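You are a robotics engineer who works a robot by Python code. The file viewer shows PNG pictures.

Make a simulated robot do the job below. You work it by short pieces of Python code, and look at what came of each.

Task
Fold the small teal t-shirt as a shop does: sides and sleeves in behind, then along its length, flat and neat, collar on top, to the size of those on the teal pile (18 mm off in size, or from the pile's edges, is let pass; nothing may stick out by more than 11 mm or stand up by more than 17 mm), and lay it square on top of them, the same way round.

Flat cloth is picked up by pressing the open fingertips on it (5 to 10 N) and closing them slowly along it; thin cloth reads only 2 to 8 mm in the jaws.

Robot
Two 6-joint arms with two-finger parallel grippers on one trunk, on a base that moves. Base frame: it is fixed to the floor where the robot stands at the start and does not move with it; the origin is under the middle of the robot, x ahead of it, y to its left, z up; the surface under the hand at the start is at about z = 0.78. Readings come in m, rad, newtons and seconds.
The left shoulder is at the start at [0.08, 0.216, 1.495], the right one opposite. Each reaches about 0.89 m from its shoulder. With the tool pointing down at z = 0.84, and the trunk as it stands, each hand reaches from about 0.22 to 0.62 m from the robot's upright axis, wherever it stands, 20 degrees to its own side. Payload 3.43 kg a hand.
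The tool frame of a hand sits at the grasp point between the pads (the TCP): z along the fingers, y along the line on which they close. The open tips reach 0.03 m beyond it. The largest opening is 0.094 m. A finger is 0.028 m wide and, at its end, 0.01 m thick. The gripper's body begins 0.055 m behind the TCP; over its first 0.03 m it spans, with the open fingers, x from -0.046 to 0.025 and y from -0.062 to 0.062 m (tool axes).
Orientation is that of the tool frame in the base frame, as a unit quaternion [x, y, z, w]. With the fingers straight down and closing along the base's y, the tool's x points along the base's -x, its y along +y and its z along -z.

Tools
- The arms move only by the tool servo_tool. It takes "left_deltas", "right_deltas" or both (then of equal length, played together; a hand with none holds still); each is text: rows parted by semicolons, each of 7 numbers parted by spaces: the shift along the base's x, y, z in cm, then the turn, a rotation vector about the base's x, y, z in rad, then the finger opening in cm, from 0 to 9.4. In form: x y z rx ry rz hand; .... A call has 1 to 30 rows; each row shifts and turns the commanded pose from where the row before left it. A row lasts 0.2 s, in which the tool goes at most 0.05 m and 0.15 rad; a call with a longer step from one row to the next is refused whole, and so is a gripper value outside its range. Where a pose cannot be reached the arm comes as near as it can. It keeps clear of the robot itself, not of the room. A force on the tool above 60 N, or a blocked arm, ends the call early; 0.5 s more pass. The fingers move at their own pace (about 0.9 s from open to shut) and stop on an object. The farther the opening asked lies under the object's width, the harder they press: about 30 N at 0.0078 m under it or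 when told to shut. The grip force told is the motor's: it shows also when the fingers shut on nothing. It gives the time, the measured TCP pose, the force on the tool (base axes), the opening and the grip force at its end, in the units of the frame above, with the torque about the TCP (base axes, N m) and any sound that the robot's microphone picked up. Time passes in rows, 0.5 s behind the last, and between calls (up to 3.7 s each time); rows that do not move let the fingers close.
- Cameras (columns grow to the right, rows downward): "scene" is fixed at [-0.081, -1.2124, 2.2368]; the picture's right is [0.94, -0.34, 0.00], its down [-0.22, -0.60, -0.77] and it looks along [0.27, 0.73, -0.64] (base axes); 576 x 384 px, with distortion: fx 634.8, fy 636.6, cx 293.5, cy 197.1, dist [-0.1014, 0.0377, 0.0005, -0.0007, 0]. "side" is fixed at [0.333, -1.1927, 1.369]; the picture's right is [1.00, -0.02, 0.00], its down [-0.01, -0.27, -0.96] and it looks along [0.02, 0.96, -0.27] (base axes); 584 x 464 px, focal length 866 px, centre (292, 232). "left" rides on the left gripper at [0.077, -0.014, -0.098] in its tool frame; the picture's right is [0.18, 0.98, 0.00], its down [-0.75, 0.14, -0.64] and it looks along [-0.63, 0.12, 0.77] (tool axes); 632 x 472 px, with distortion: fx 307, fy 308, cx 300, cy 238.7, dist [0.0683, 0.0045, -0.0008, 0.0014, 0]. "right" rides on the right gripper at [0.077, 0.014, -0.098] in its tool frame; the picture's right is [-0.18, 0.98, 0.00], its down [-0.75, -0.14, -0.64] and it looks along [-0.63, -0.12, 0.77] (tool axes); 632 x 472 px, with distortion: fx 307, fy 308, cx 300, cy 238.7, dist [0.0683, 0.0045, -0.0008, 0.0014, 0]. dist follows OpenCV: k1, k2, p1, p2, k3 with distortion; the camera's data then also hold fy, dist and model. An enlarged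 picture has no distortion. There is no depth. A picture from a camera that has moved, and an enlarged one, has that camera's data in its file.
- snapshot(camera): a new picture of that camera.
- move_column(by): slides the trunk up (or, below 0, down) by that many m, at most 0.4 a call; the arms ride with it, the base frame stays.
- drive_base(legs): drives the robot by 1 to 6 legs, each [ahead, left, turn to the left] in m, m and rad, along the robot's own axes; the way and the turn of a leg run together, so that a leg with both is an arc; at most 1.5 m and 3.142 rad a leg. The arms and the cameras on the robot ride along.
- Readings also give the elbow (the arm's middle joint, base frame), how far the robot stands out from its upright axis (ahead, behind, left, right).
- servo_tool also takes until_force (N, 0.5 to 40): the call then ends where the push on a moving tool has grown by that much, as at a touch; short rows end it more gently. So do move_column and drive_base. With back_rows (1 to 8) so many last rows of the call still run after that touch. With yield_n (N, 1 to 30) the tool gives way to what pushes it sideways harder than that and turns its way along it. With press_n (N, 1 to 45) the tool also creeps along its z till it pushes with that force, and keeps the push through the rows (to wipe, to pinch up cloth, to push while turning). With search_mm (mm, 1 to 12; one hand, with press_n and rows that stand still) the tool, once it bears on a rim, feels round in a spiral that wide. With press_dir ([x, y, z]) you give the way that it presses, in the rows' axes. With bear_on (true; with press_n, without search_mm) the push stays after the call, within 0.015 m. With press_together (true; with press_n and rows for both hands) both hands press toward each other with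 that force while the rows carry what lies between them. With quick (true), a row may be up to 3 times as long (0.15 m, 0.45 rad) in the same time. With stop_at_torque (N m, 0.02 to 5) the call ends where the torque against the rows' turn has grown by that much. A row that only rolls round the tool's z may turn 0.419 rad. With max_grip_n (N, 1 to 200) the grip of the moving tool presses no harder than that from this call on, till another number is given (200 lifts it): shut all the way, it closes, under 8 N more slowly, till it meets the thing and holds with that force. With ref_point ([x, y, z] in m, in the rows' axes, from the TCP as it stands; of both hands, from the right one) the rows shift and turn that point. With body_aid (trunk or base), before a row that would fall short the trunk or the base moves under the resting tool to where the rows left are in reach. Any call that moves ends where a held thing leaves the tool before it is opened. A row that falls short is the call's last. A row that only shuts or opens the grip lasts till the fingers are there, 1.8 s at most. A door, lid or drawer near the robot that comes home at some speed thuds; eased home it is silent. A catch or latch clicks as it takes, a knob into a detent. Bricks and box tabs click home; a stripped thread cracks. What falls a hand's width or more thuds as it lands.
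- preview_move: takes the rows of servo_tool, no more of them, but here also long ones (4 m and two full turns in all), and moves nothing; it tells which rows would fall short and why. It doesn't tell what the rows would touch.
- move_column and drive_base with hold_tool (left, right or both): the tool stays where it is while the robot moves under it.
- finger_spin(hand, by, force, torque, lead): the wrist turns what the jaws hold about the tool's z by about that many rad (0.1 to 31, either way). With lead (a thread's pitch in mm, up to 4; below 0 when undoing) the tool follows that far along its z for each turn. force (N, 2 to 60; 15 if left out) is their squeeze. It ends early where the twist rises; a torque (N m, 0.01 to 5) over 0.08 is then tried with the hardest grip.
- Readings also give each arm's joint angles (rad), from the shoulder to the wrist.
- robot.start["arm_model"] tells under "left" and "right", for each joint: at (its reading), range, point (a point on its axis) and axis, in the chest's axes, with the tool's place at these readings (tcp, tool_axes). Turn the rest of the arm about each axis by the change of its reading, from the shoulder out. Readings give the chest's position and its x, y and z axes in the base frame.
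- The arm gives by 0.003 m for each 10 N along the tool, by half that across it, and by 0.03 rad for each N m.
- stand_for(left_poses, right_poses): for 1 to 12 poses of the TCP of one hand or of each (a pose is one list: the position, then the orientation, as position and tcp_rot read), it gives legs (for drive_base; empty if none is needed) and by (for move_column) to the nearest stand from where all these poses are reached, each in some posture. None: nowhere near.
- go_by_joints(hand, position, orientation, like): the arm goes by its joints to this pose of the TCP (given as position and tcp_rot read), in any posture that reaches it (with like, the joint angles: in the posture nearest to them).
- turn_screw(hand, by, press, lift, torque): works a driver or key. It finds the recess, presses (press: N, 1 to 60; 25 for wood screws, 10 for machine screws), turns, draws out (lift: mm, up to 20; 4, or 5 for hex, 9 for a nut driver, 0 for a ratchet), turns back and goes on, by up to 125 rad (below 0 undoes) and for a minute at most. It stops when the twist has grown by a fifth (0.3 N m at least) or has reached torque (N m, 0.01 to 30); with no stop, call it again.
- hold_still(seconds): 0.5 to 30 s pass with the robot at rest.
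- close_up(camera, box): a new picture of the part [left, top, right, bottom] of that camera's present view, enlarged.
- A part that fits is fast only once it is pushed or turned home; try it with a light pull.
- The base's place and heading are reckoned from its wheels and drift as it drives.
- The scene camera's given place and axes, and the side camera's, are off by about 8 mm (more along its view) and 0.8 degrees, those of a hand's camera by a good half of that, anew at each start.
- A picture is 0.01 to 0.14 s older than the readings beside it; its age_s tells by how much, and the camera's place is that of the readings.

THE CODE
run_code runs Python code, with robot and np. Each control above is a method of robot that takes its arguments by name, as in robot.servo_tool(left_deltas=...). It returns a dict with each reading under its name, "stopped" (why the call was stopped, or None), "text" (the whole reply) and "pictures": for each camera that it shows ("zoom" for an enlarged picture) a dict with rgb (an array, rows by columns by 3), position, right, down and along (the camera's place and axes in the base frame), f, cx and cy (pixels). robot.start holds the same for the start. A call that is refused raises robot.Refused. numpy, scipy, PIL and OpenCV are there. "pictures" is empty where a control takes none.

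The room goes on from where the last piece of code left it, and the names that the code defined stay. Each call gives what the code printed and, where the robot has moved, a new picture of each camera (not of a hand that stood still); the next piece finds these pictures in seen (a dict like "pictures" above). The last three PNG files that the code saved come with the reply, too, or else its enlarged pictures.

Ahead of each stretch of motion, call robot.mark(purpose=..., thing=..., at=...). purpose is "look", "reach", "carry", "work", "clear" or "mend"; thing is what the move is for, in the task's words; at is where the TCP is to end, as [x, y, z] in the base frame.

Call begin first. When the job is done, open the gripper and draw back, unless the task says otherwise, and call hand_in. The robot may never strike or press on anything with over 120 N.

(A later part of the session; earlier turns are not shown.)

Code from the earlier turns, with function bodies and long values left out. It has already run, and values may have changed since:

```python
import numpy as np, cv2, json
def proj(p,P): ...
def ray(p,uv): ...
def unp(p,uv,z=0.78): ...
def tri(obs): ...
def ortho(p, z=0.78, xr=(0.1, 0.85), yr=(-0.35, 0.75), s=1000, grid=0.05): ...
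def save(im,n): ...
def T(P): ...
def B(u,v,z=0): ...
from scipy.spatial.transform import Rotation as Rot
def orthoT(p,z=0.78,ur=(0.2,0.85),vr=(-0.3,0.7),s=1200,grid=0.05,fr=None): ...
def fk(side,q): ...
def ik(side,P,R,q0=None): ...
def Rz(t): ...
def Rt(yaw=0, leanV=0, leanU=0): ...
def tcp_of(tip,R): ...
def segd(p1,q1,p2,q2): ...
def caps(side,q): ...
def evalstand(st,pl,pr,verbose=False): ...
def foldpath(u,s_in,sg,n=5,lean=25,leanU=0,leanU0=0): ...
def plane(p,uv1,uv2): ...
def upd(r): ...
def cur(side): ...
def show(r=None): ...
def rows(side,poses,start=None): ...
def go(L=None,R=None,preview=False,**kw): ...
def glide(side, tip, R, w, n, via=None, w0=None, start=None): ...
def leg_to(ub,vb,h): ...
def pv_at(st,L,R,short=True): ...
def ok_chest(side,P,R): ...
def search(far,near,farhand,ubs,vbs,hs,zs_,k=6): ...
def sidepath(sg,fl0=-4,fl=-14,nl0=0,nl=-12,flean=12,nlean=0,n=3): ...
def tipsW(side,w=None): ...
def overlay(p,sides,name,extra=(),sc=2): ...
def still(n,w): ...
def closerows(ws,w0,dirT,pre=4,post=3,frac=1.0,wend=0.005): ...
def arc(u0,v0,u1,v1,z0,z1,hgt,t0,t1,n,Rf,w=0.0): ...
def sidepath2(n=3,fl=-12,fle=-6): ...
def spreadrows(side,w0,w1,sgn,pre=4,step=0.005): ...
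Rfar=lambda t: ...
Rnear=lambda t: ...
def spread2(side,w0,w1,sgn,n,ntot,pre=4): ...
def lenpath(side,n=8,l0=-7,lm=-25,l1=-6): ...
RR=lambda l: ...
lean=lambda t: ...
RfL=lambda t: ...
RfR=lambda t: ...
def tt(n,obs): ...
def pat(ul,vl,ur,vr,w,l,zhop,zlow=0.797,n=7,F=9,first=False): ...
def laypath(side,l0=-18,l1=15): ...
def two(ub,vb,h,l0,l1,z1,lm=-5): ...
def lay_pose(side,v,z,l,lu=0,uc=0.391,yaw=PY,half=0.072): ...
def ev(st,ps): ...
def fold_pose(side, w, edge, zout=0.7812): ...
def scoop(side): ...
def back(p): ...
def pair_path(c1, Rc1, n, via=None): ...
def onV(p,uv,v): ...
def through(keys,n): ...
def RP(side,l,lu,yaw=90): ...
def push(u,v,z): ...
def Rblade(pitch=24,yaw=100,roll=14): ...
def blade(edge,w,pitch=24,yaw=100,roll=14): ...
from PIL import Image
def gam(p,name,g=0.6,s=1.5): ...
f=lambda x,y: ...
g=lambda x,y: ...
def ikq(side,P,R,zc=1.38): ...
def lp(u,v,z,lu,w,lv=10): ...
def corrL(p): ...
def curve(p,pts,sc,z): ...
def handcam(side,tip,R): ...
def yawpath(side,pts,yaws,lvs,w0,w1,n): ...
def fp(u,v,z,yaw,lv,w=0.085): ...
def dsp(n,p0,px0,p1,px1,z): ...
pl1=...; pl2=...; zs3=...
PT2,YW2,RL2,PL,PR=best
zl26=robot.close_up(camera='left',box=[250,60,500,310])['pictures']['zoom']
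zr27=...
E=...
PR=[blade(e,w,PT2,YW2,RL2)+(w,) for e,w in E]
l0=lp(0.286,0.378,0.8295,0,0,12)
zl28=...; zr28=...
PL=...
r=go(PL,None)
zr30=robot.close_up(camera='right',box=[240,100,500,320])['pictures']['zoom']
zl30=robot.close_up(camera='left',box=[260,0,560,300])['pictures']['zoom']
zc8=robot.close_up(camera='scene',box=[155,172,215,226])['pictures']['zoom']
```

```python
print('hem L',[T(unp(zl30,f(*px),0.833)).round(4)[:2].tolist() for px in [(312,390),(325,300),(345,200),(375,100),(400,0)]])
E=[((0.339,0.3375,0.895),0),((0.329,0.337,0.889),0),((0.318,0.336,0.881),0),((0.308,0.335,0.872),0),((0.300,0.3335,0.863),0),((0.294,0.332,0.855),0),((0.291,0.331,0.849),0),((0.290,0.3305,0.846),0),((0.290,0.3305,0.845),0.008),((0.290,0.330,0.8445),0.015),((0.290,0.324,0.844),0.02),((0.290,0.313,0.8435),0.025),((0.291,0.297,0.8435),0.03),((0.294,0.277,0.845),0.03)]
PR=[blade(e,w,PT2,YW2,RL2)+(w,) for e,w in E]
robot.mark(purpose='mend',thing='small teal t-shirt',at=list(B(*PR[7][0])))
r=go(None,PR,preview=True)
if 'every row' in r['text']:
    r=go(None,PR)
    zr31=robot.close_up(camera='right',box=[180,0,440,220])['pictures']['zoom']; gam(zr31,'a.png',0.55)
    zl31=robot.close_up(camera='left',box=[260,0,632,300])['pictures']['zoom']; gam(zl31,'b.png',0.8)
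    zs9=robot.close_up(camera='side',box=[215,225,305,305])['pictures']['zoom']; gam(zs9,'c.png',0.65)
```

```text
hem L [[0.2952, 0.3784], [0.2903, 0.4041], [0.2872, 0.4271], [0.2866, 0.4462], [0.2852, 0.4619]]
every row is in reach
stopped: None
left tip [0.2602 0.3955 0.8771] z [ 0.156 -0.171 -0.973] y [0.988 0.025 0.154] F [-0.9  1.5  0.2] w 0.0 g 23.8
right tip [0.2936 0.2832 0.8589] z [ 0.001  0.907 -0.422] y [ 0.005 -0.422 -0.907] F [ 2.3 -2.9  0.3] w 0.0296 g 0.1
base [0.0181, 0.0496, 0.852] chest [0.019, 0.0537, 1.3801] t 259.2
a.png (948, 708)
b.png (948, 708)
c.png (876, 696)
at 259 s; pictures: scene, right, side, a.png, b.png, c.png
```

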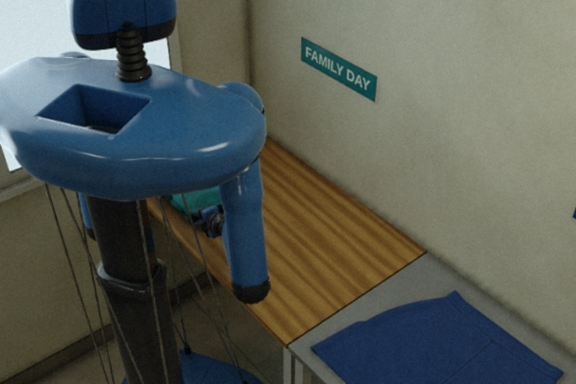

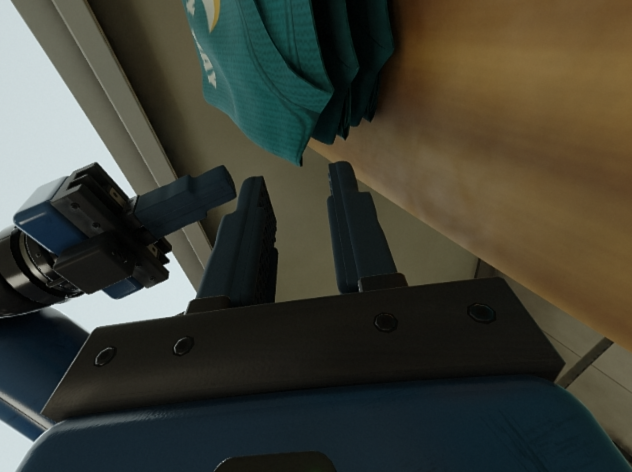

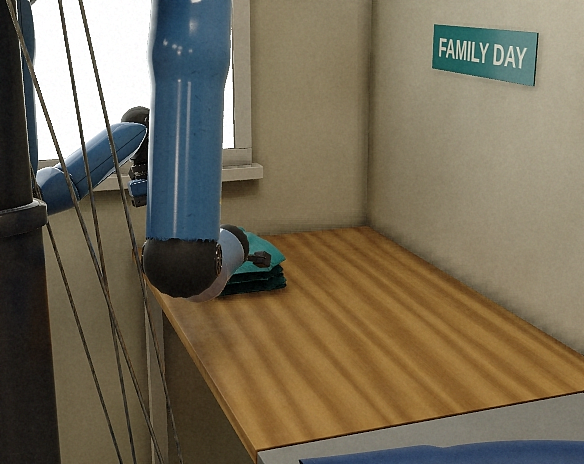

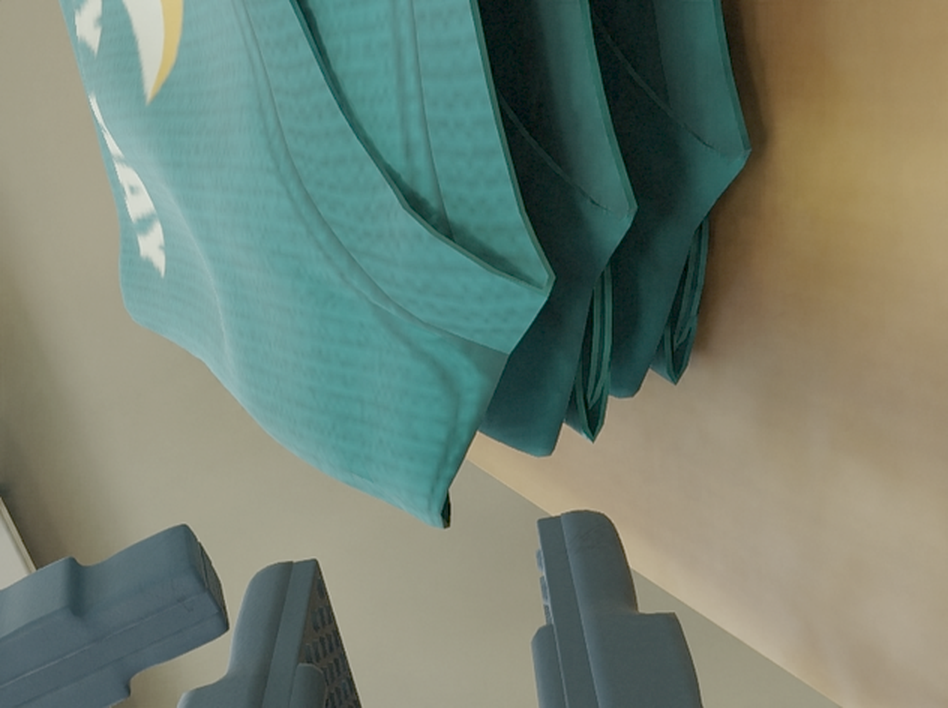

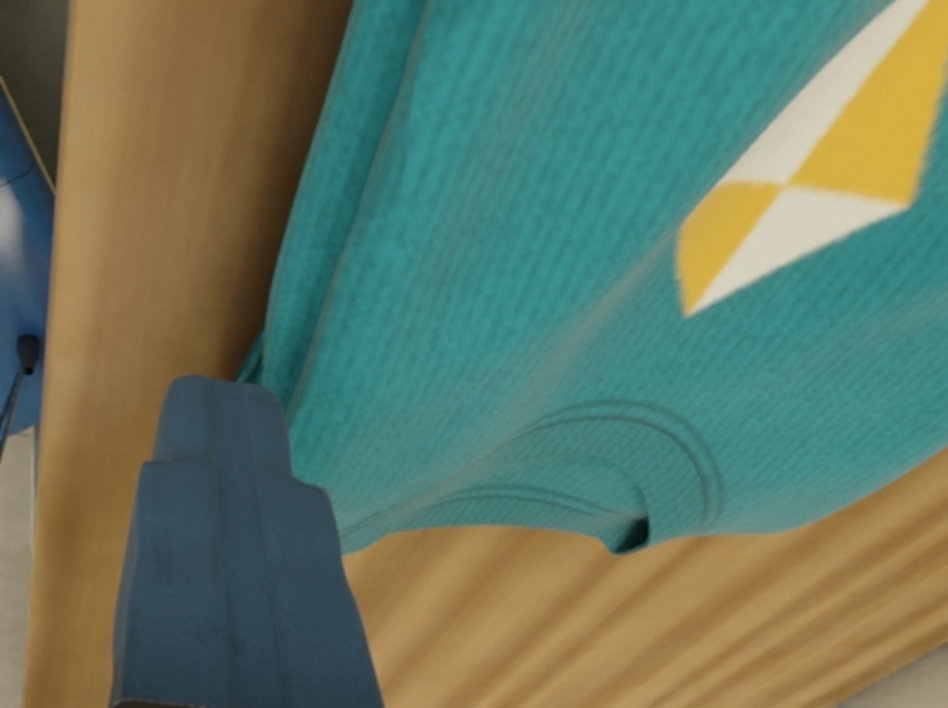

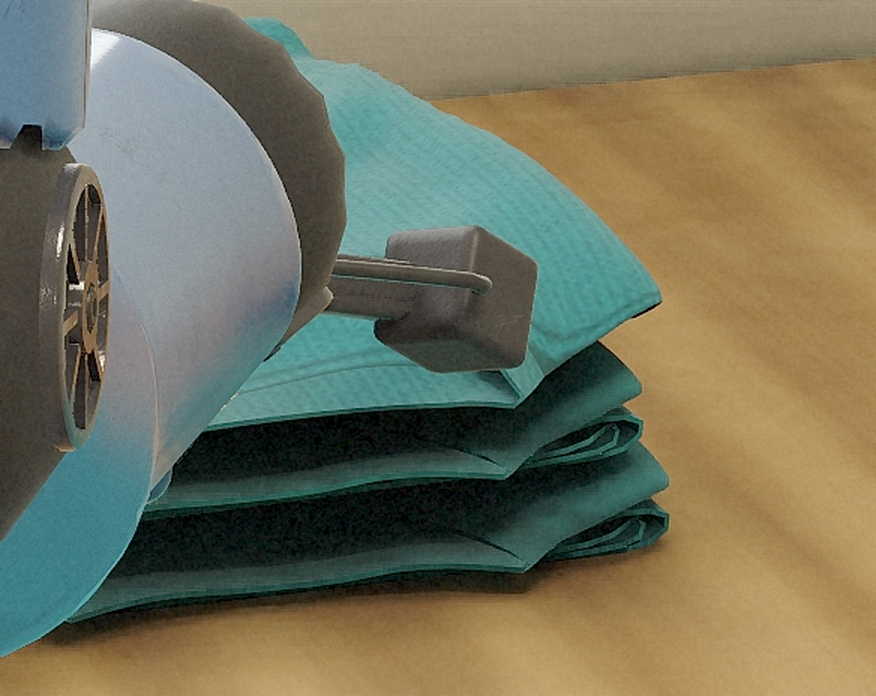

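```python
n=12
PR=glide('right',(0.50,0.17,0.92),Rt(172,-30,0),0.06,n,via=[(0.31,0.22,0.885),(0.42,0.18,0.91)])
PL=glide('left',(0.385,0.50,0.895),Rt(-90,0,-3),0.036,n,via=[(0.27,0.42,0.90),(0.33,0.48,0.897)])
robot.mark(purpose='clear',thing='small teal t-shirt',at=list(B(*(PR[-1][0]+np.array([0,0,0.12])))))
r=go(PL,PR,preview=True)
if 'every row' in r['text']:
    r=go(PL,PR)
    pl3=robot.snapshot(camera='left')['pictures']['left']
    zr32=robot.close_up(camera='right',box=[80,100,340,320])['pictures']['zoom']
    r=upd(robot.move_column(by=0.12)); show(r)
    zl33=robot.close_up(camera='left',box=[150,0,450,290])['pictures']['zoom']; gam(zl33,'b.png',0.7,2)
    zs10=robot.close_up(camera='side',box=[155,210,305,310])['pictures']['zoom']; gam(zs10,'c.png',0.7,2)
    zr33=robot.close_up(camera='right',box=[135,85,345,255])['pictures']['zoom']; gam(zr33,'a.png',0.6,2)
```

```text
every row is in reach
stopped: None
left tip [0.3847 0.5005 0.8954] z [ 0.053 -0.001 -0.999] y [0.999 0.001 0.053] F [-1.4 -0.3  0.4] w 0.036 g 0.1
right tip [0.4997 0.1695 0.9202] z [ 0.002  0.5   -0.866] y [-0.143 -0.857 -0.495] F [ 0.7 -0.9  0.2] w 0.0596 g 0.0
base [0.0181, 0.0496, 0.852] chest [0.0187, 0.0535, 1.3801] t 262.1
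stopped: None
left tip [0.3851 0.4999 1.0146] z [ 0.053 -0.001 -0.999] y [0.999 0.001 0.053] F [ 0.2 -0.2  0.1] w 0.036 g 0.1
right tip [0.4991 0.1695 1.0393] z [ 0.002  0.5   -0.866] y [-0.143 -0.857 -0.495] F [ 1.1 -1.4  0.3] w 0.0596 g 0.0
base [0.0181, 0.0496, 0.852] chest [0.0189, 0.0536, 1.4999] t 264.1
b.png (1264, 944)
c.png (1168, 928)
a.png (1264, 944)
at 264 s; pictures: scene, right, left, side, b.png, c.png, a.png
```

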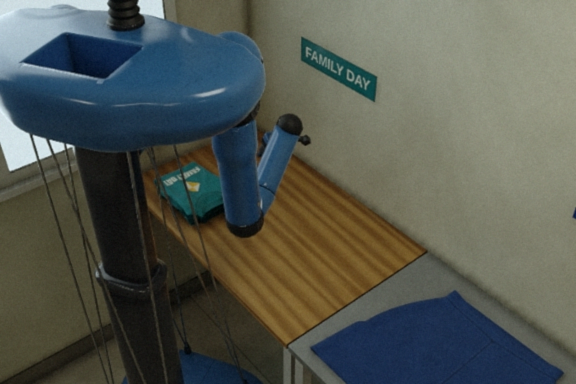

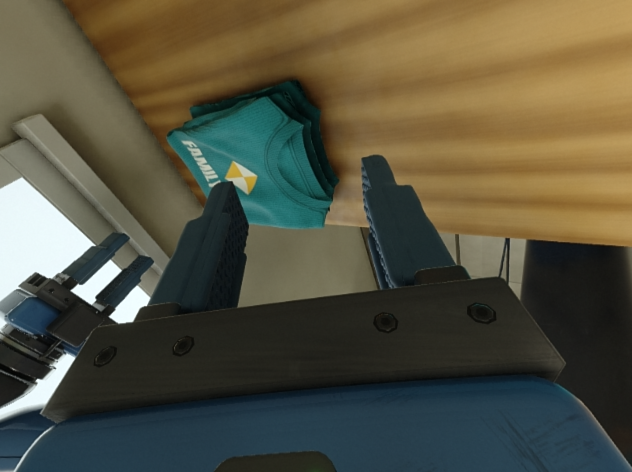

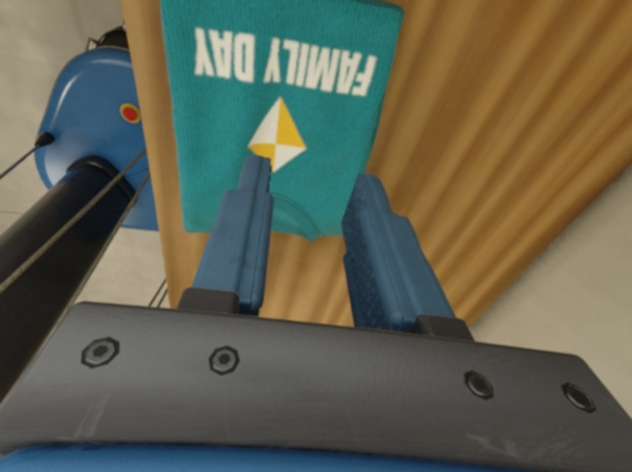

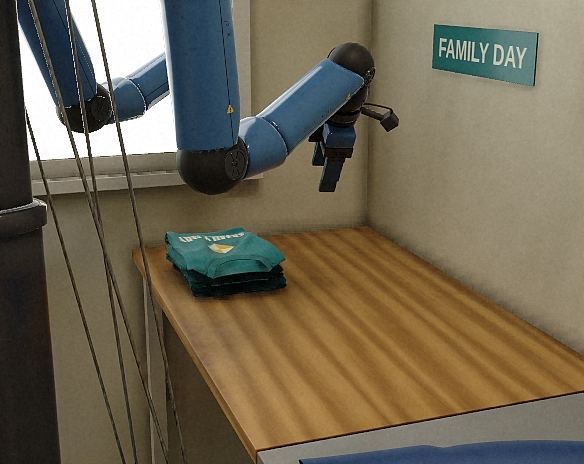

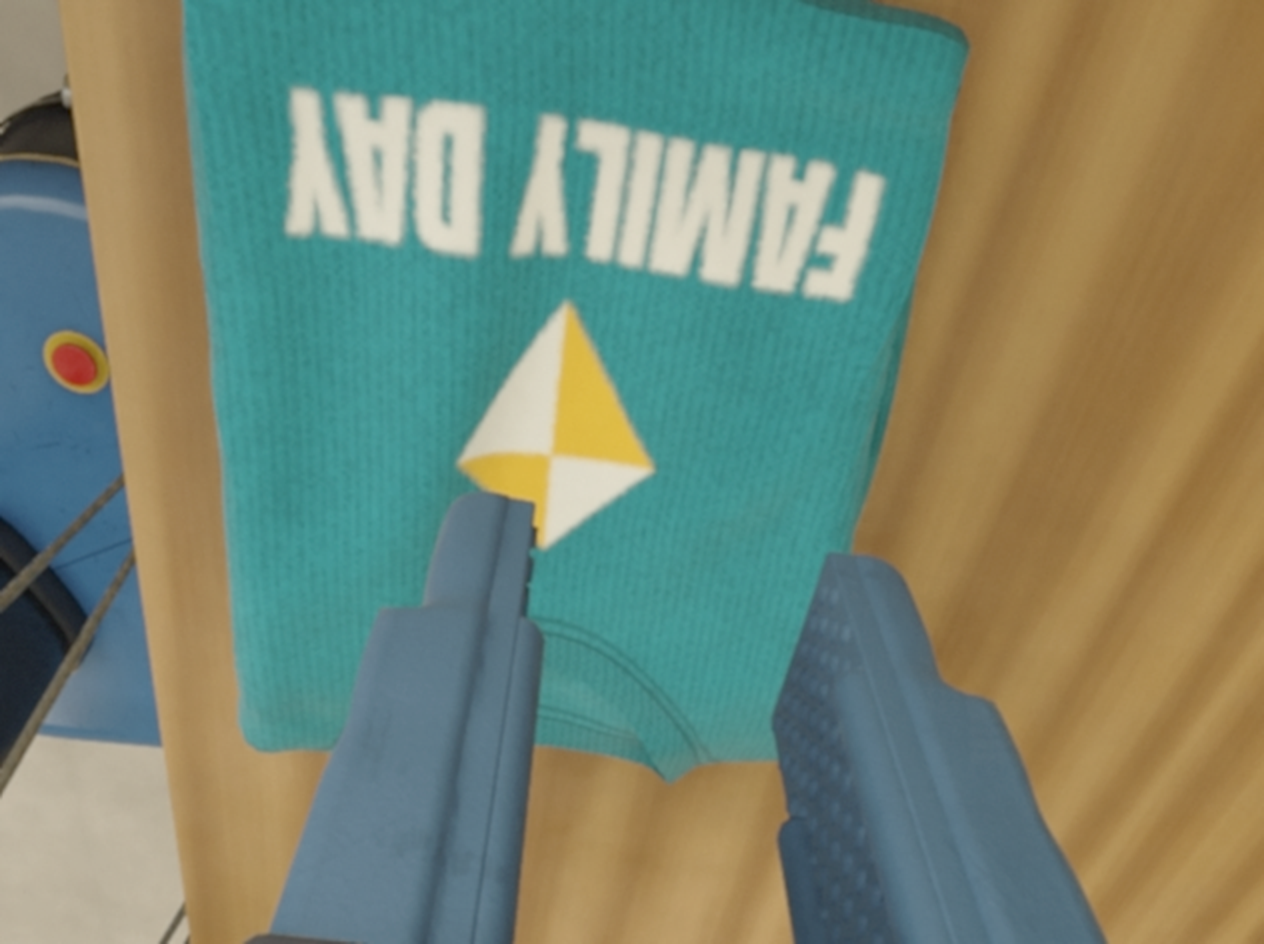

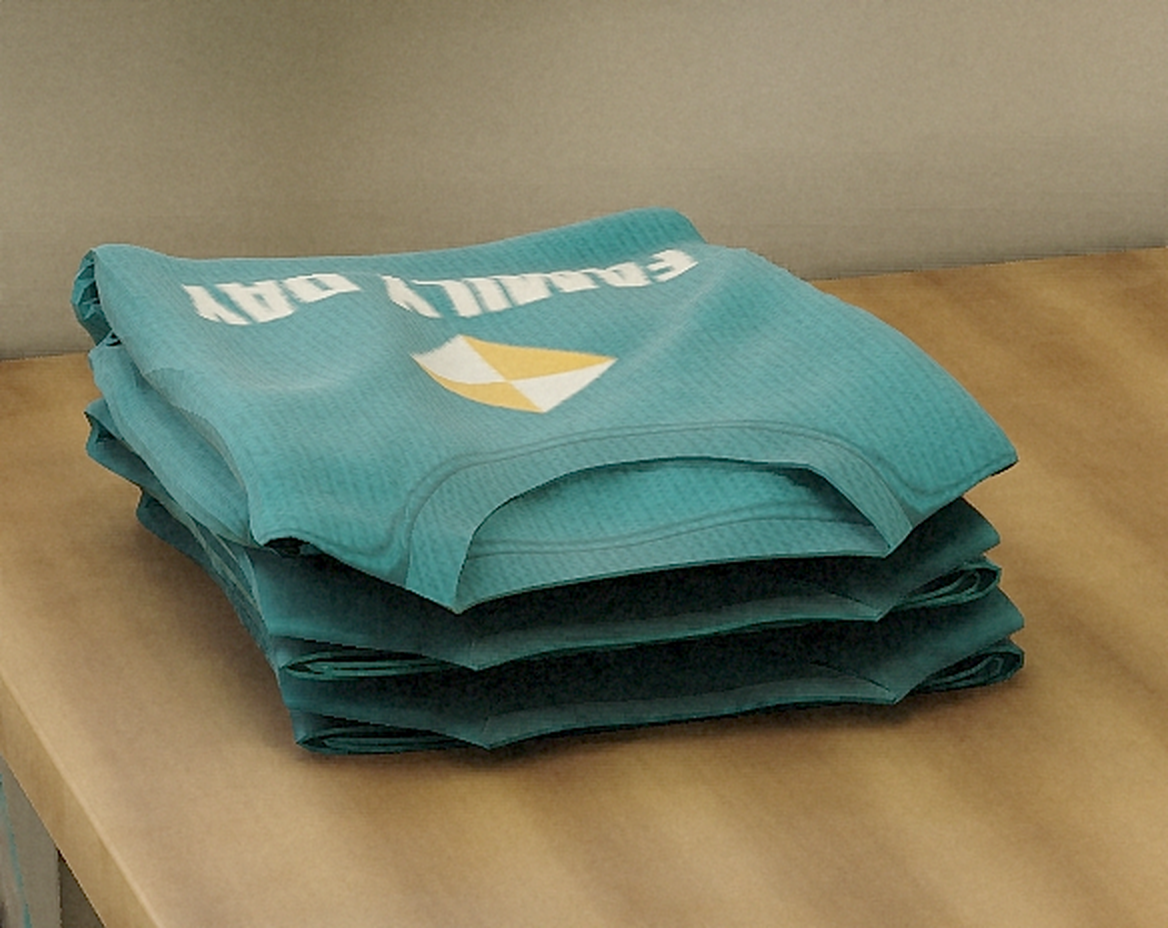

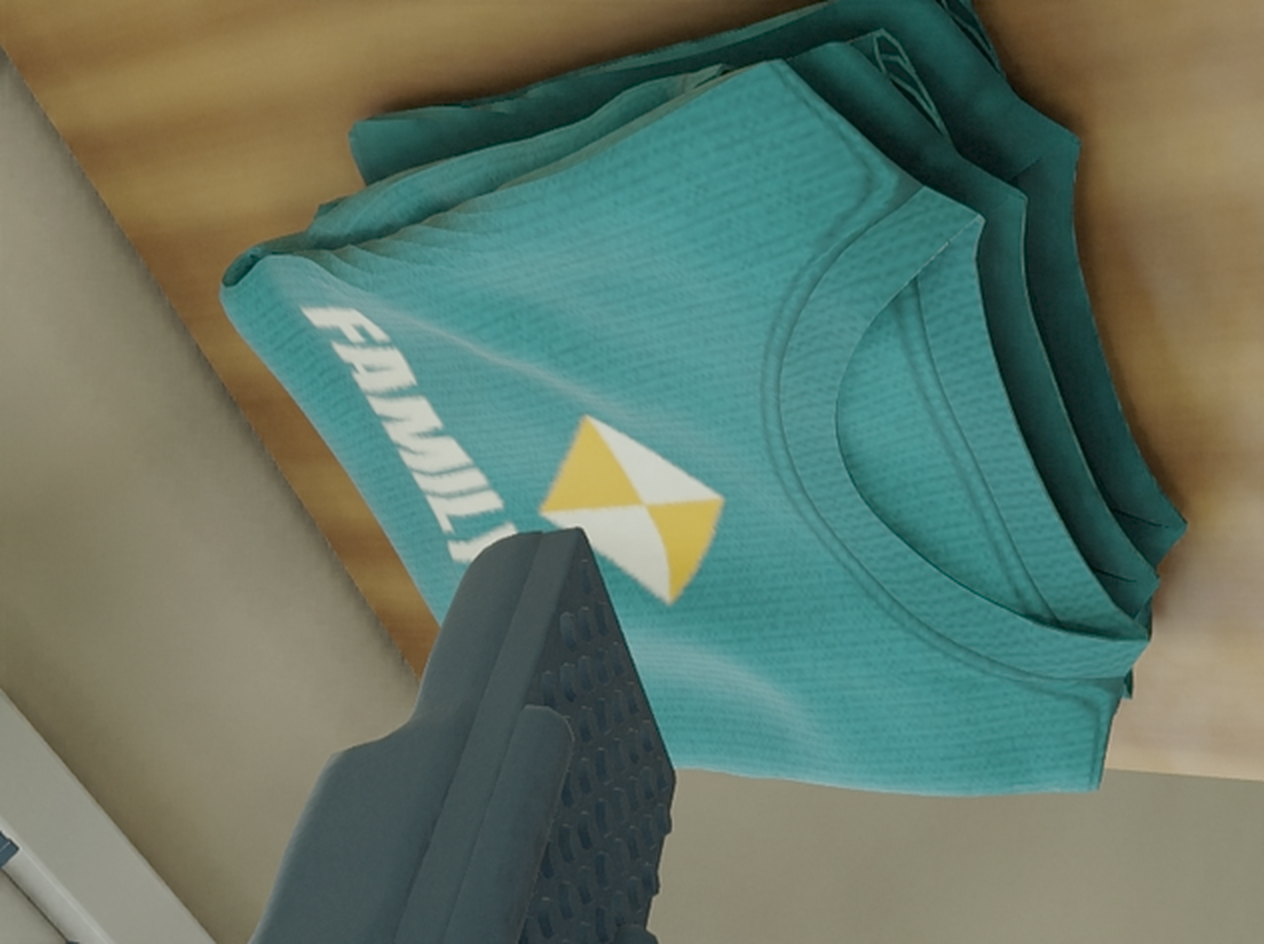

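```python
for n_,pr_,ps_ in [('far shoulder',(781,60),(1017,461)),('near shoulder',(1099,789),(262,545)),('far tip',(982,216),(886,556)),('near tip',(1150,636),(456,613)),('diamond',(645,503),(505,381)),('dia near',(670,603),(412,357)),('dia far',(586,415),(615,358)),('dia collar',(723,497),(544,412)),('dia fold',(540,513),(460,335)),('neck front',(836,420),(660,458)),
                   ('PILE far nose',(882,30),(1000,573)),('PILE far tip',(1026,197),(878,619)),('PILE near tip',(1160,578),(478,668)),('PILE near nose',(1131,697),(282,668))]:
    tt(n_,[(zr33,g(*pr_)),(zs10,g(*ps_))])
tt('near shoulder 3',[(zr31,f(445,527)),(zs10,g(262,545)),(zl33,g(250,750))])
print('near hem side',[T(unp(zs10,g(*px),0.83)).round(4)[:2].tolist() for px in [(245,545),(200,520),(160,480),(125,430),(100,385),(90,355)]])
print('near hem L',[T(unp(zl31,f(*px),0.831)).round(4)[:2].tolist() for px in [(262,380),(268,300),(285,220),(320,110),(352,0)]])
print('near hem L before',[T(unp(zl26,f(*px),0.831)).round(4)[:2].tolist() for px in [(307,280),(313,220),(345,140),(365,70),(383,0)]])
print('outline L',[T(unp(zl33,g(*px),0.84)).round(4)[:2].tolist() for px in [(240,720),(228,520),(212,350),(195,200),(183,0),(968,45),(935,190),(910,310),(880,450),(853,545)]])
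print('fold edge',[T(unp(zl33,g(*px),0.843)).round(4)[:2].tolist() for px in [(880,5),(950,22)]])
for px in [(110,245),(250,258),(400,255),(540,232),(660,208)]: print('ridge',onV(zs10,g(*px),0.553).round(4))
for px,vv in [((745,250),0.50),((830,292),0.45),((900,335),0.41),((960,390),0.37)]: print('far side ridge',[onV(zs10,g(*px),v_).round(3).tolist() for v_ in (vv-0.015,vv,vv+0.015)])
zc9=robot.close_up(camera='scene',box=[150,155,246,230])['pictures']['zoom']; gam(zc9,'b.png',0.65,2)
gam(zr32,'a.png',0.6,2)
```

```text
far shoulder [0.4862 0.3374 0.8364] [0.0029 0.0029]
near shoulder [0.2847 0.3236 0.8398] [0.0012 0.0012]
far tip [0.442  0.3107 0.8236] [0.0024 0.0024]
near tip [0.3274 0.3018 0.8247] [0.0021 0.0021]
diamond [0.3783 0.4405 0.8393] [0.0019 0.0019]
dia near [0.3521 0.4377 0.8498] [0.0022 0.0022]
dia far [0.4089 0.441  0.8427] [0.0023 0.0023]
dia collar [0.3804 0.4096 0.8396] [0.0021 0.0021]
dia fold [0.3769 0.4826 0.8409] [0.0024 0.0024]
neck front [0.3995 0.3639 0.8374] [0.0008 0.0008]
PILE far nose [0.4797 0.3317 0.808 ] [0.0026 0.0026]
PILE far tip [0.4387 0.3087 0.8078] [0.0027 0.0027]
PILE near tip [0.3335 0.3049 0.8083] [0.0019 0.0019]
PILE near nose [0.2895 0.3284 0.8056] [0.0016 0.0016]
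near shoulder 3 [0.2866 0.3191 0.8415] [0.0014 0.0025 0.0021]
near hem side [[0.2871, 0.3505], [0.2809, 0.3741], [0.2785, 0.4101], [0.2791, 0.4557], [0.2814, 0.498], [0.2847, 0.5267]]
near hem L [[0.2902, 0.3795], [0.2851, 0.4021], [0.2833, 0.4211], [0.2835, 0.443], [0.2831, 0.4608]]
near hem L before [[0.2842, 0.3716], [0.2815, 0.3861], [0.2831, 0.4033], [0.2828, 0.4163], [0.2822, 0.4278]]
outline L [[0.2854, 0.3307], [0.286, 0.4095], [0.2848, 0.4612], [0.2833, 0.4987], [0.2839, 0.5403], [0.4667, 0.5651], [0.4704, 0.5341], [0.4746, 0.5045], [0.48, 0.464], [0.4822, 0.4318]]
fold edge [[0.4421, 0.5687], [0.4597, 0.5686]]
ridge [0.2968 0.553  0.8533]
ridge [0.3363 0.553  0.8456]
ridge [0.3795 0.553  0.8423]
ridge [0.4206 0.553  0.8451]
ridge [0.4562 0.553  0.8489]
far side ridge [[0.461, 0.485, 0.854], [0.465, 0.5, 0.85], [0.47, 0.515, 0.845]]
far side ridge [[0.469, 0.435, 0.855], [0.474, 0.45, 0.85], [0.479, 0.465, 0.846]]
far side ridge [[0.476, 0.395, 0.853], [0.481, 0.41, 0.849], [0.486, 0.425, 0.844]]
far side ridge [[0.479, 0.355, 0.849], [0.484, 0.37, 0.845], [0.489, 0.385, 0.84]]
b.png (1152, 768)
a.png (1264, 944)
at 264 s; pictures: b.png, a.png
```

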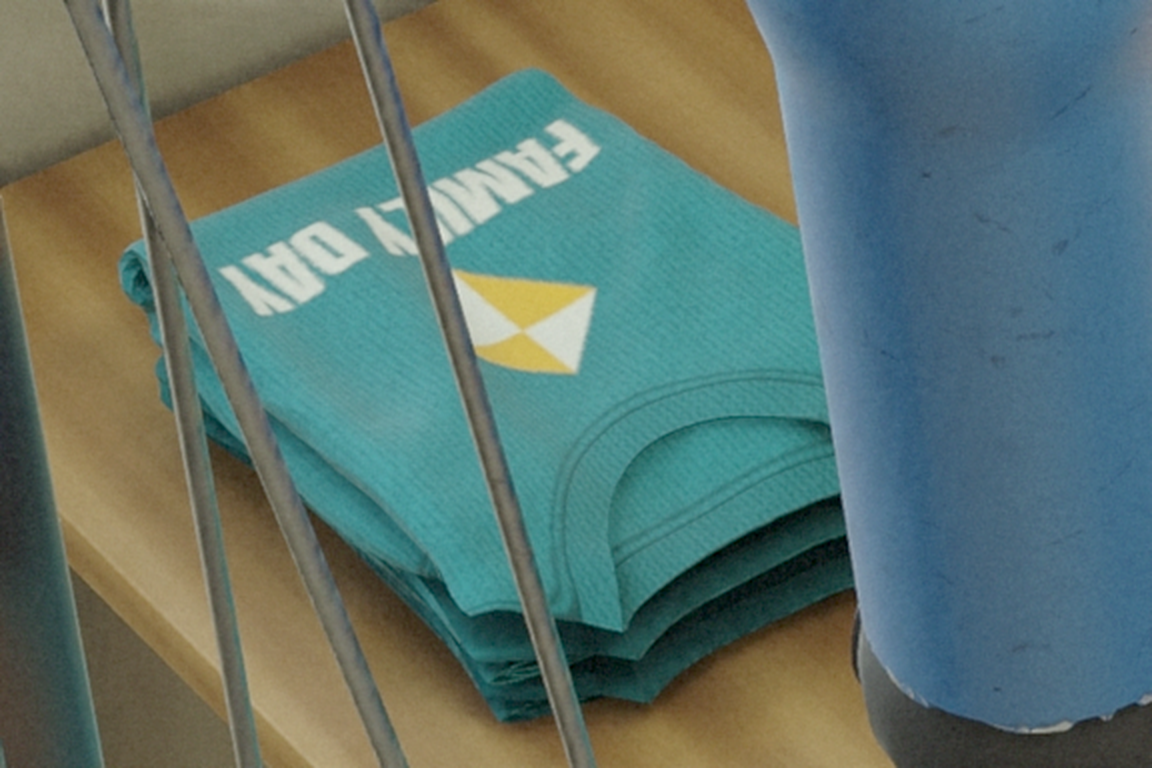

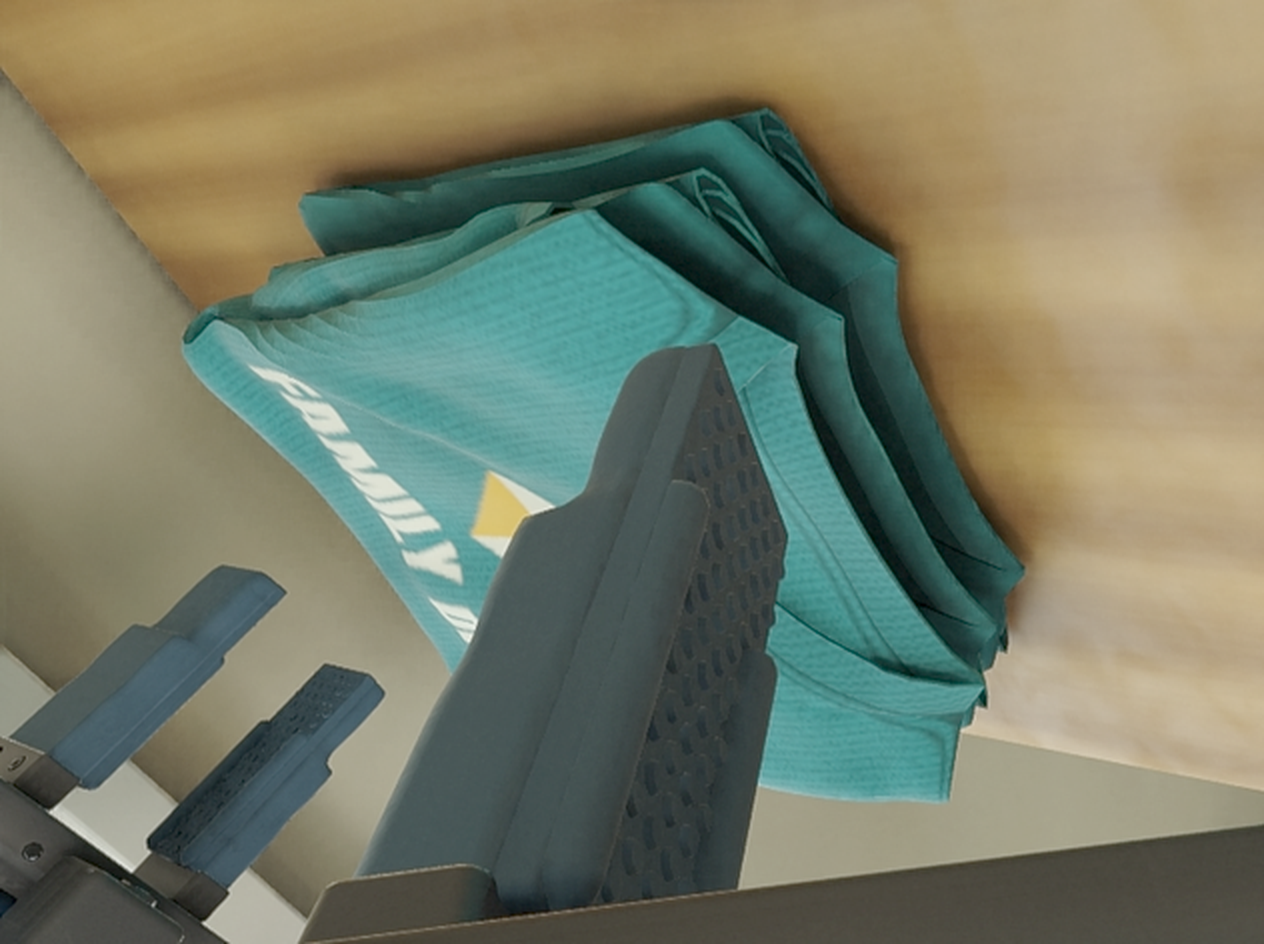

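```python
gam(pl3,'a.png',0.7,2)
pl4=robot.snapshot(camera='left')['pictures']['left']; gam(pl4,'b.png',0.7,2)
zc10=robot.close_up(camera='scene',box=[156,170,186,195])['pictures']['zoom']
zs11=robot.close_up(camera='side',box=[160,230,200,280])['pictures']['zoom']
im=np.concatenate([np.array(Image.fromarray(zc10['rgb']).resize((696,464))),zs11['rgb']],1); Image.fromarray((255*(im/255.)**0.55).astype(np.uint8)).save('c.png')
print(T(pl3['position']),T(pl4['position']),zc10['rgb'].shape,zs11['rgb'].shape)
```

```text
a.png (1264, 944)
b.png (1264, 944)
[0.3649 0.5766 1.0209] [0.3654 0.5762 1.1401] (384, 576, 3) (464, 584, 3)
at 264 s; pictures: a.png, b.png, c.png
```

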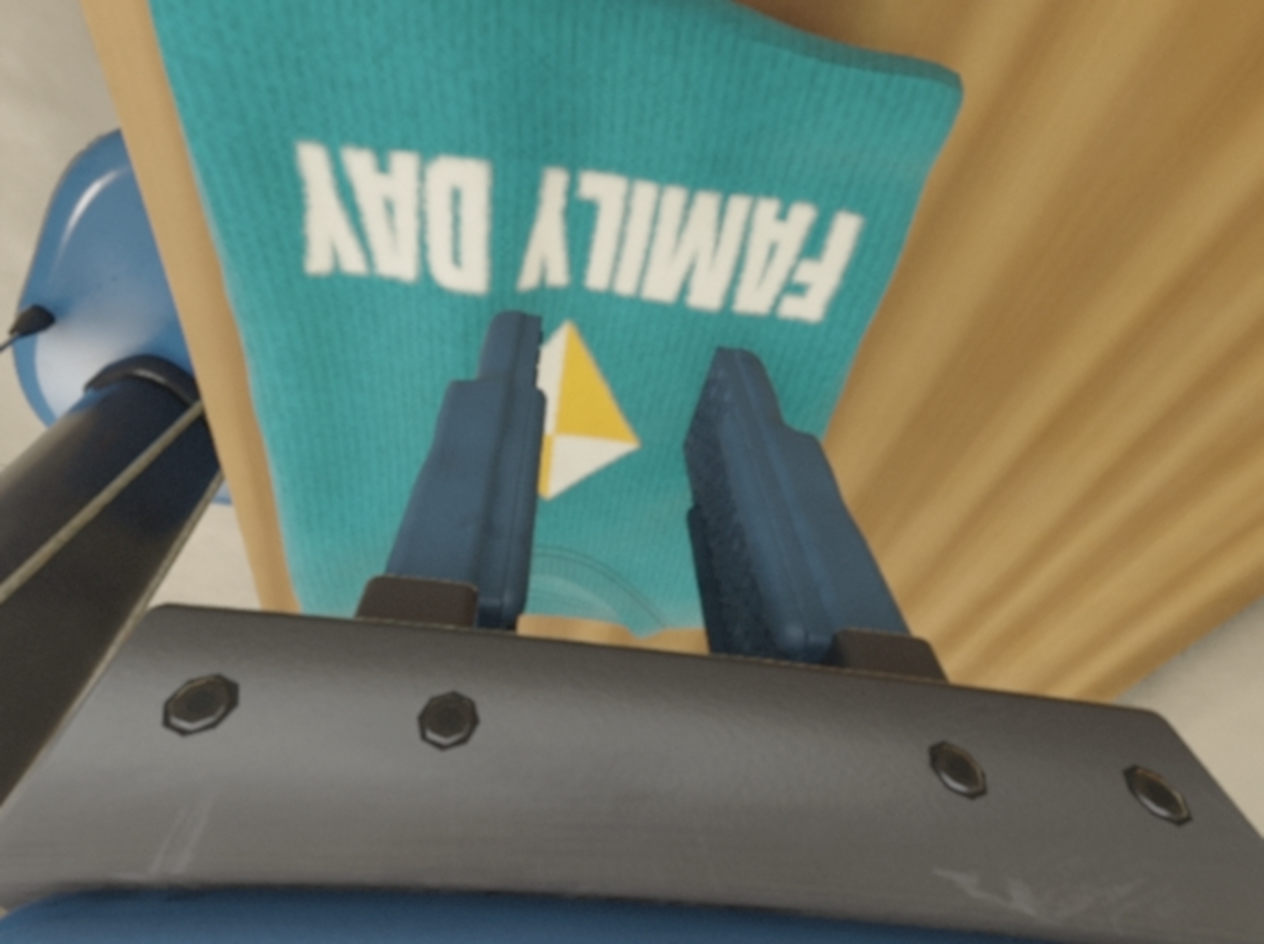

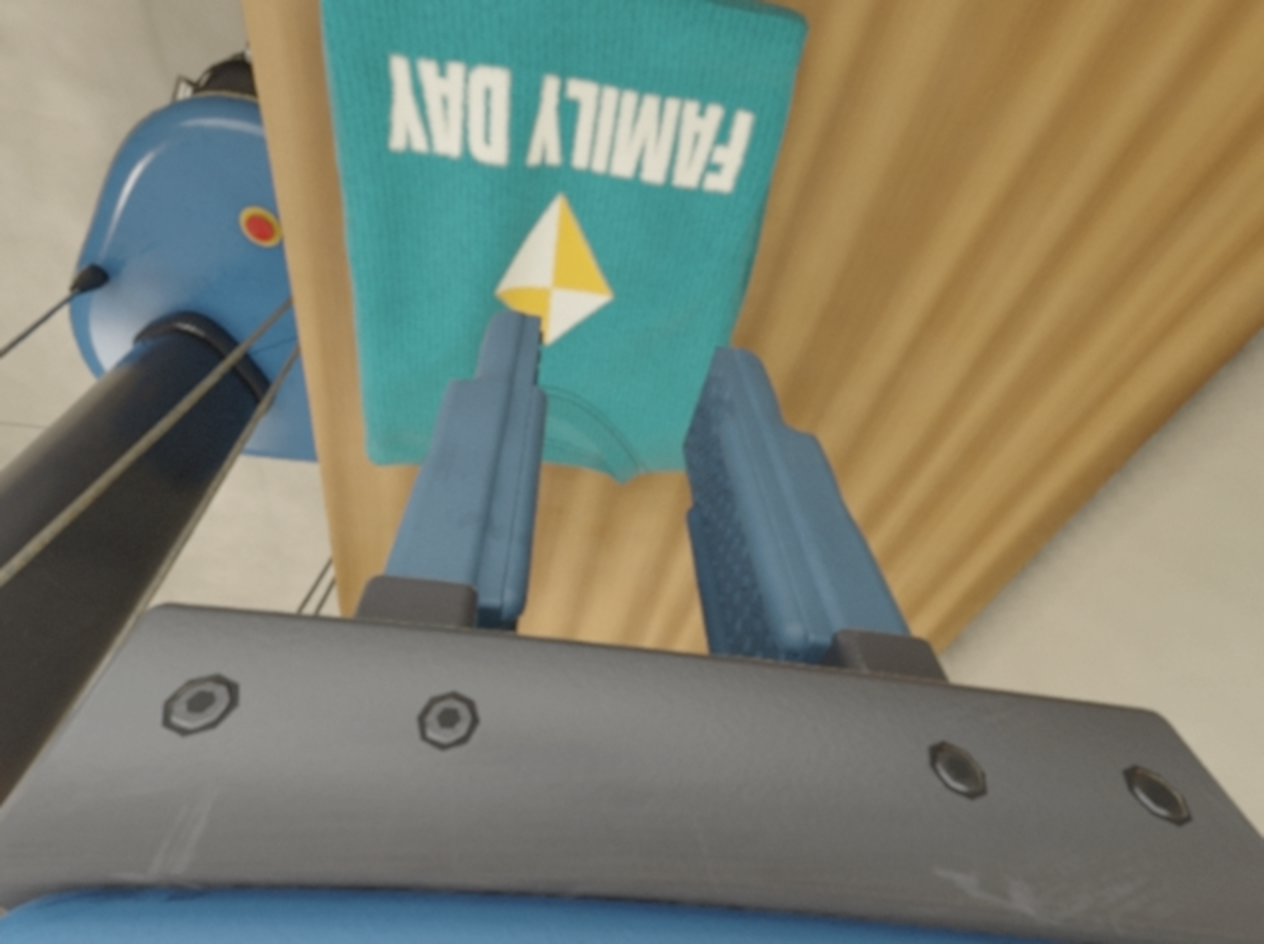

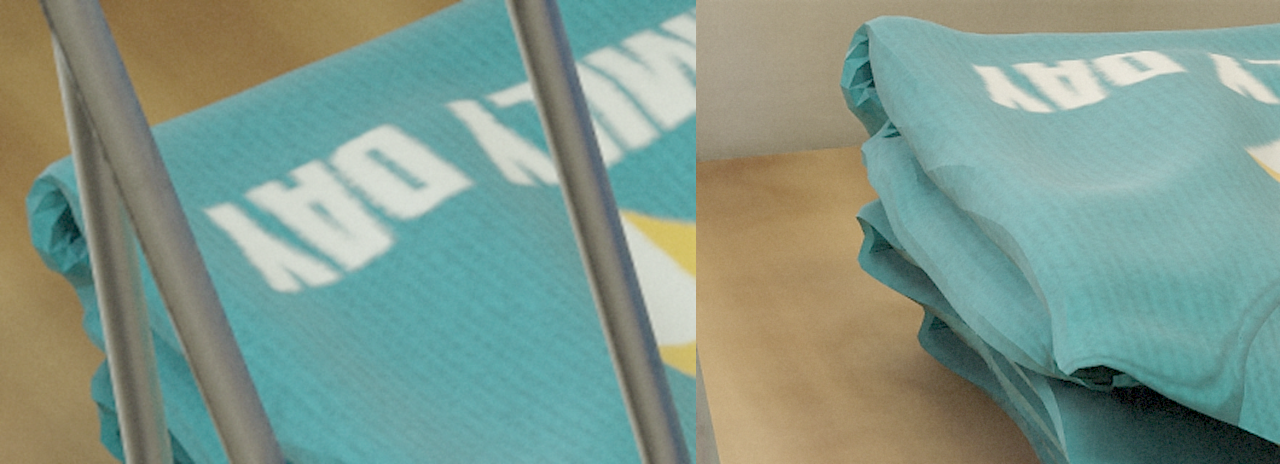

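```python
from scipy.optimize import least_squares
def adj(p,x):
    q=dict(p); M=np.array([p['right'],p['down'],p['along']]).T
    base=p.get('_M',M)
    Rc=Rot.from_rotvec(base@x[3:6]).as_matrix(); q['position']=np.array(p['position'])+base@x[:3]
    for k in ('right','down','along'): q[k]=Rc@np.array(p[k])
    return q
def tag(z,full): 
    z=dict(z); z['_M']=np.array([full['right'],full['down'],full['along']]).T; return z
ps=robot.snapshot(camera='side')['pictures']['side']; prn=robot.snapshot(camera='right')['pictures']['right']
S3=tag(zs3,ps); S10=tag(zs10,ps); R33=tag(zr33,prn); R32=tag(zr32,prn)
O={'A far tip':[('L',pl1,(405,67)),('L',pl2,(474,16)),('S',S3,(892,521))],
'A near tip':[('L',pl1,(851,134)),('L',pl2,(762,66)),('S',S3,(469,608))],
'A far sh':[('L',pl1,(222,175)),('L',pl2,(356,88)),('S',S3,(1014,431))],
'A dia':[('L',pl1,(574,518)),('L',pl2,(577,366)),('S',S3,(510,376))],
'A dia top':[('L',pl1,(584,457)),('L',pl2,(585,311)),('S',S3,(545,406))],
'A dia near':[('L',pl1,(646,542)),('L',pl2,(631,379)),('S',S3,(409,350))],
'A dia fold':[('L',pl1,(563,593)),('L',pl2,(569,432)),('S',S3,(460,327))],
'PILE far tip':[('L',pl1,(447,44)),('S',S10,(878,619)),('R',R33,(1026,197)),('R',R32,(843,318))],
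'PILE near tip':[('L',pl1,(822,124)),('L',pl2,(746,62)),('S',S10,(478,668)),('R',R33,(1160,578))],
'LOW near tip':[('L',pl1,(793,107)),('L',pl2,(729,54)),('S',S10,(490,747)),('R',R33,(1187,522)),('R',R32,(1026,568))],
'LOW far tip':[('L',pl1,(450,14)),('S',S10,(895,703)),('R',R33,(1079,138)),('R',R32,(897,260))],
'far tip':[('L',pl3,(643,637)),('L',pl4,(624,483)),('S',S10,(886,556)),('R',R33,(982,216)),('R',R32,(797,345))],
'near tip':[('S',S10,(456,613)),('R',R33,(1150,636)),('R',R32,(986,684))],
'dia':[('L',pl3,(553,435)),('L',pl4,(552,288)),('S',S10,(505,381)),('R',R33,(645,503))],
'dia far':[('L',pl3,(640,444)),('L',pl4,(614,296)),('S',S10,(615,358)),('R',R33,(586,415)),('R',R32,(488,470))],
'dia fold':[('L',pl3,(570,320)),('L',pl4,(561,193)),('S',S10,(460,335)),('R',R33,(540,513)),('R',R32,(470,535))],
'dia collar':[('L',pl3,(546,499)),('L',pl4,(547,345)),('S',S10,(544,412)),('R',R33,(723,497))],
'dia near':[('L',pl4,(494,293)),('S',S10,(412,357)),('R',R33,(670,603))],
'far sh':[('S',S10,(1017,461)),('R',R33,(781,60)),('R',R32,(592,209))],
'near sh':[('L',pl4,(372,463)),('S',S10,(262,545)),('R',R33,(1099,789)),('R',R32,(948,800))],
'PILE far nose':[('S',S10,(1000,573)),('R',R33,(882,30)),('R',R32,(702,168))],
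'PILE near nose':[('S',S10,(282,668)),('R',R33,(1131,697)),('R',R32,(984,708))]}
names=list(O); X0=[tri([(p,g(*u)) for c,p,u in O[n]])[0] for n in names]; ci={'L':0,'S':6,'R':12}
def res(x):
    r=[]
    for i,n in enumerate(names):
        P=x[18+3*i:21+3*i]
        for c,p,u in O[n]:
            q=adj(p,x[ci[c]:ci[c]+6]); r+=list((proj(q,P)-np.array(g(*u)))/1.0)
    for k,sp,sr in ((0,0.003,0.006),(6,0.008,0.012),(12,0.003,0.006)): r+=list(x[k:k+3]/sp)+list(x[k+3:k+6]/sr)
    return np.array(r)
sol=least_squares(res,np.concatenate([np.zeros(18)]+X0),x_scale=1e-3); x=sol.x
print('rms',np.sqrt(np.mean(sol.fun[:-18]**2)).round(2),x[:18].round(4))
PT_={n:T(x[18+3*i:21+3*i]) for i,n in enumerate(names)}
for n in names: print(n,PT_[n].round(4))
print('fold edge from above',[T(unp(adj(pl3,x[:6]),g(*px),0.837)).round(4)[:2].tolist() for px in [(740,2),(830,38),(900,53),(950,68)]],[T(unp(adj(pl4,x[:6]),g(*px),0.837)).round(4)[:2].tolist() for px in [(765,3),(800,14)]])
print('fold edge at 45',[T(unp(adj(pl2,x[:6]),g(*px),0.843)).round(4)[:2].tolist() for px in [(540,523),(610,533),(685,540)]])
```

```text
rms 0.57 [-0.0032  0.0002  0.0075 -0.0003 -0.0008  0.0066  0.0039 -0.0106  0.0024 -0.0039 -0.0024  0.0007 -0.002  -0.     -0.0063  0.0015  0.      0.0087]
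A far tip [0.446  0.3108 0.8352]
A near tip [0.332  0.3041 0.8278]
A far sh [0.4887 0.3415 0.8451]
A dia [0.3822 0.4462 0.8408]
A dia top [0.3835 0.4147 0.8415]
A dia near [0.3539 0.4427 0.8519]
A dia fold [0.3796 0.4892 0.8426]
PILE far tip [0.4406 0.308  0.8107]
PILE near tip [0.3346 0.3055 0.8109]
LOW near tip [0.3377 0.3058 0.7894]
LOW far tip [0.4435 0.304  0.789 ]
far tip [0.4438 0.3103 0.8263]
near tip [0.3286 0.3017 0.8278]
dia [0.38   0.4432 0.8404]
dia far [0.4107 0.4449 0.8431]
dia fold [0.3788 0.487  0.8413]
dia collar [0.3818 0.4123 0.8406]
dia near [0.3535 0.441  0.8508]
far sh [0.4883 0.338  0.8382]
near sh [0.2865 0.324  0.843 ]
PILE far nose [0.4818 0.3317 0.8098]
PILE near nose [0.2908 0.3291 0.8084]
fold edge from above [[0.4067, 0.566], [0.43, 0.5632], [0.4479, 0.563], [0.4616, 0.562]] [[0.4459, 0.5632], [0.4605, 0.5623]]
fold edge at 45 [[0.3869, 0.5654], [0.3396, 0.5658], [0.2884, 0.5627]]
at 264 s; pictures: none, as the robot has not moved
```

```python
xl=x[:6].copy(); xs=x[6:12].copy(); xr=x[12:18].copy()
Rq=Rt(92.3,6,0); c208=adj(handcam('left',(0.3822,0.5871,0.8201),Rq),xl)
def nose(p,px,zc=0.8345,r=0.0085):
    P=T(unp(p,px,zc)); C=T(p['position']); th=np.arctan2(P[1]-C[1],C[2]-zc); return P[0].round(4),(P[1]-r/np.cos(th)+r).round(4),np.degrees(th).round(0)
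for px in [(78,100),(130,120),(200,133),(290,156),(340,169),(380,178),(430,186),(540,197),(600,197)]: print(px,[float(v) for v in nose(c208,px)])
print('pl2',[[float(v) for v in nose(adj(pl2,xl),g(*px))] for px in [(540,523),(610,533),(685,540)]])
tp=np.array([0.3822,0.5871,0.8201])
for s in (-1,1):
    for hx in (0.010,0.012):
        c=tp+s*Rq[:,1]*0.0434+Rq[:,0]*hx; print(s,hx,c.round(4),proj(c208,B(*c)).round(0))
# pile's own fold end, from its far corner in the right camera and near corner in the side camera
tt('PILE far fold corner',[(adj(R33,xr),g(320,205)),(adj(R32,xr),g(272,267))])
tt('my far fold corner',[(adj(R33,xr),g(221,291)),(adj(R32,xr),g(184,342))])
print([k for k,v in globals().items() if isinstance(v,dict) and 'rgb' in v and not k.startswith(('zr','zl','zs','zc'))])
```

```text
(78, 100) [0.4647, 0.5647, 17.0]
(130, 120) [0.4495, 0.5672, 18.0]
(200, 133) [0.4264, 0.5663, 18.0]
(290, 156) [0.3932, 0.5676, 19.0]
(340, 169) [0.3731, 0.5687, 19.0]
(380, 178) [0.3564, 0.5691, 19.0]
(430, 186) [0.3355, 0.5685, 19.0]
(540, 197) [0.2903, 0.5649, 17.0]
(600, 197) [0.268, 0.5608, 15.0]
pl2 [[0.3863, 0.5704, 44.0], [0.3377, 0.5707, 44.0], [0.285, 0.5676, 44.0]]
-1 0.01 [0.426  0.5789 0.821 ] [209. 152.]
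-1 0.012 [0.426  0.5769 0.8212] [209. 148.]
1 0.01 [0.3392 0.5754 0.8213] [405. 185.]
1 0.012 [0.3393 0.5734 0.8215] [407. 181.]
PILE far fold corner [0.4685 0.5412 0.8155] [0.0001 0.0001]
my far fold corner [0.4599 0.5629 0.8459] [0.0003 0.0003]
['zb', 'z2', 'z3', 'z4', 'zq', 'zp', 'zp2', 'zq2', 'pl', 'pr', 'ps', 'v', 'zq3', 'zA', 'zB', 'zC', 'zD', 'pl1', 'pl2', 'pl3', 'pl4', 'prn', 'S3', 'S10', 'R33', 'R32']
at 264 s; pictures: none, as the robot has not moved
```

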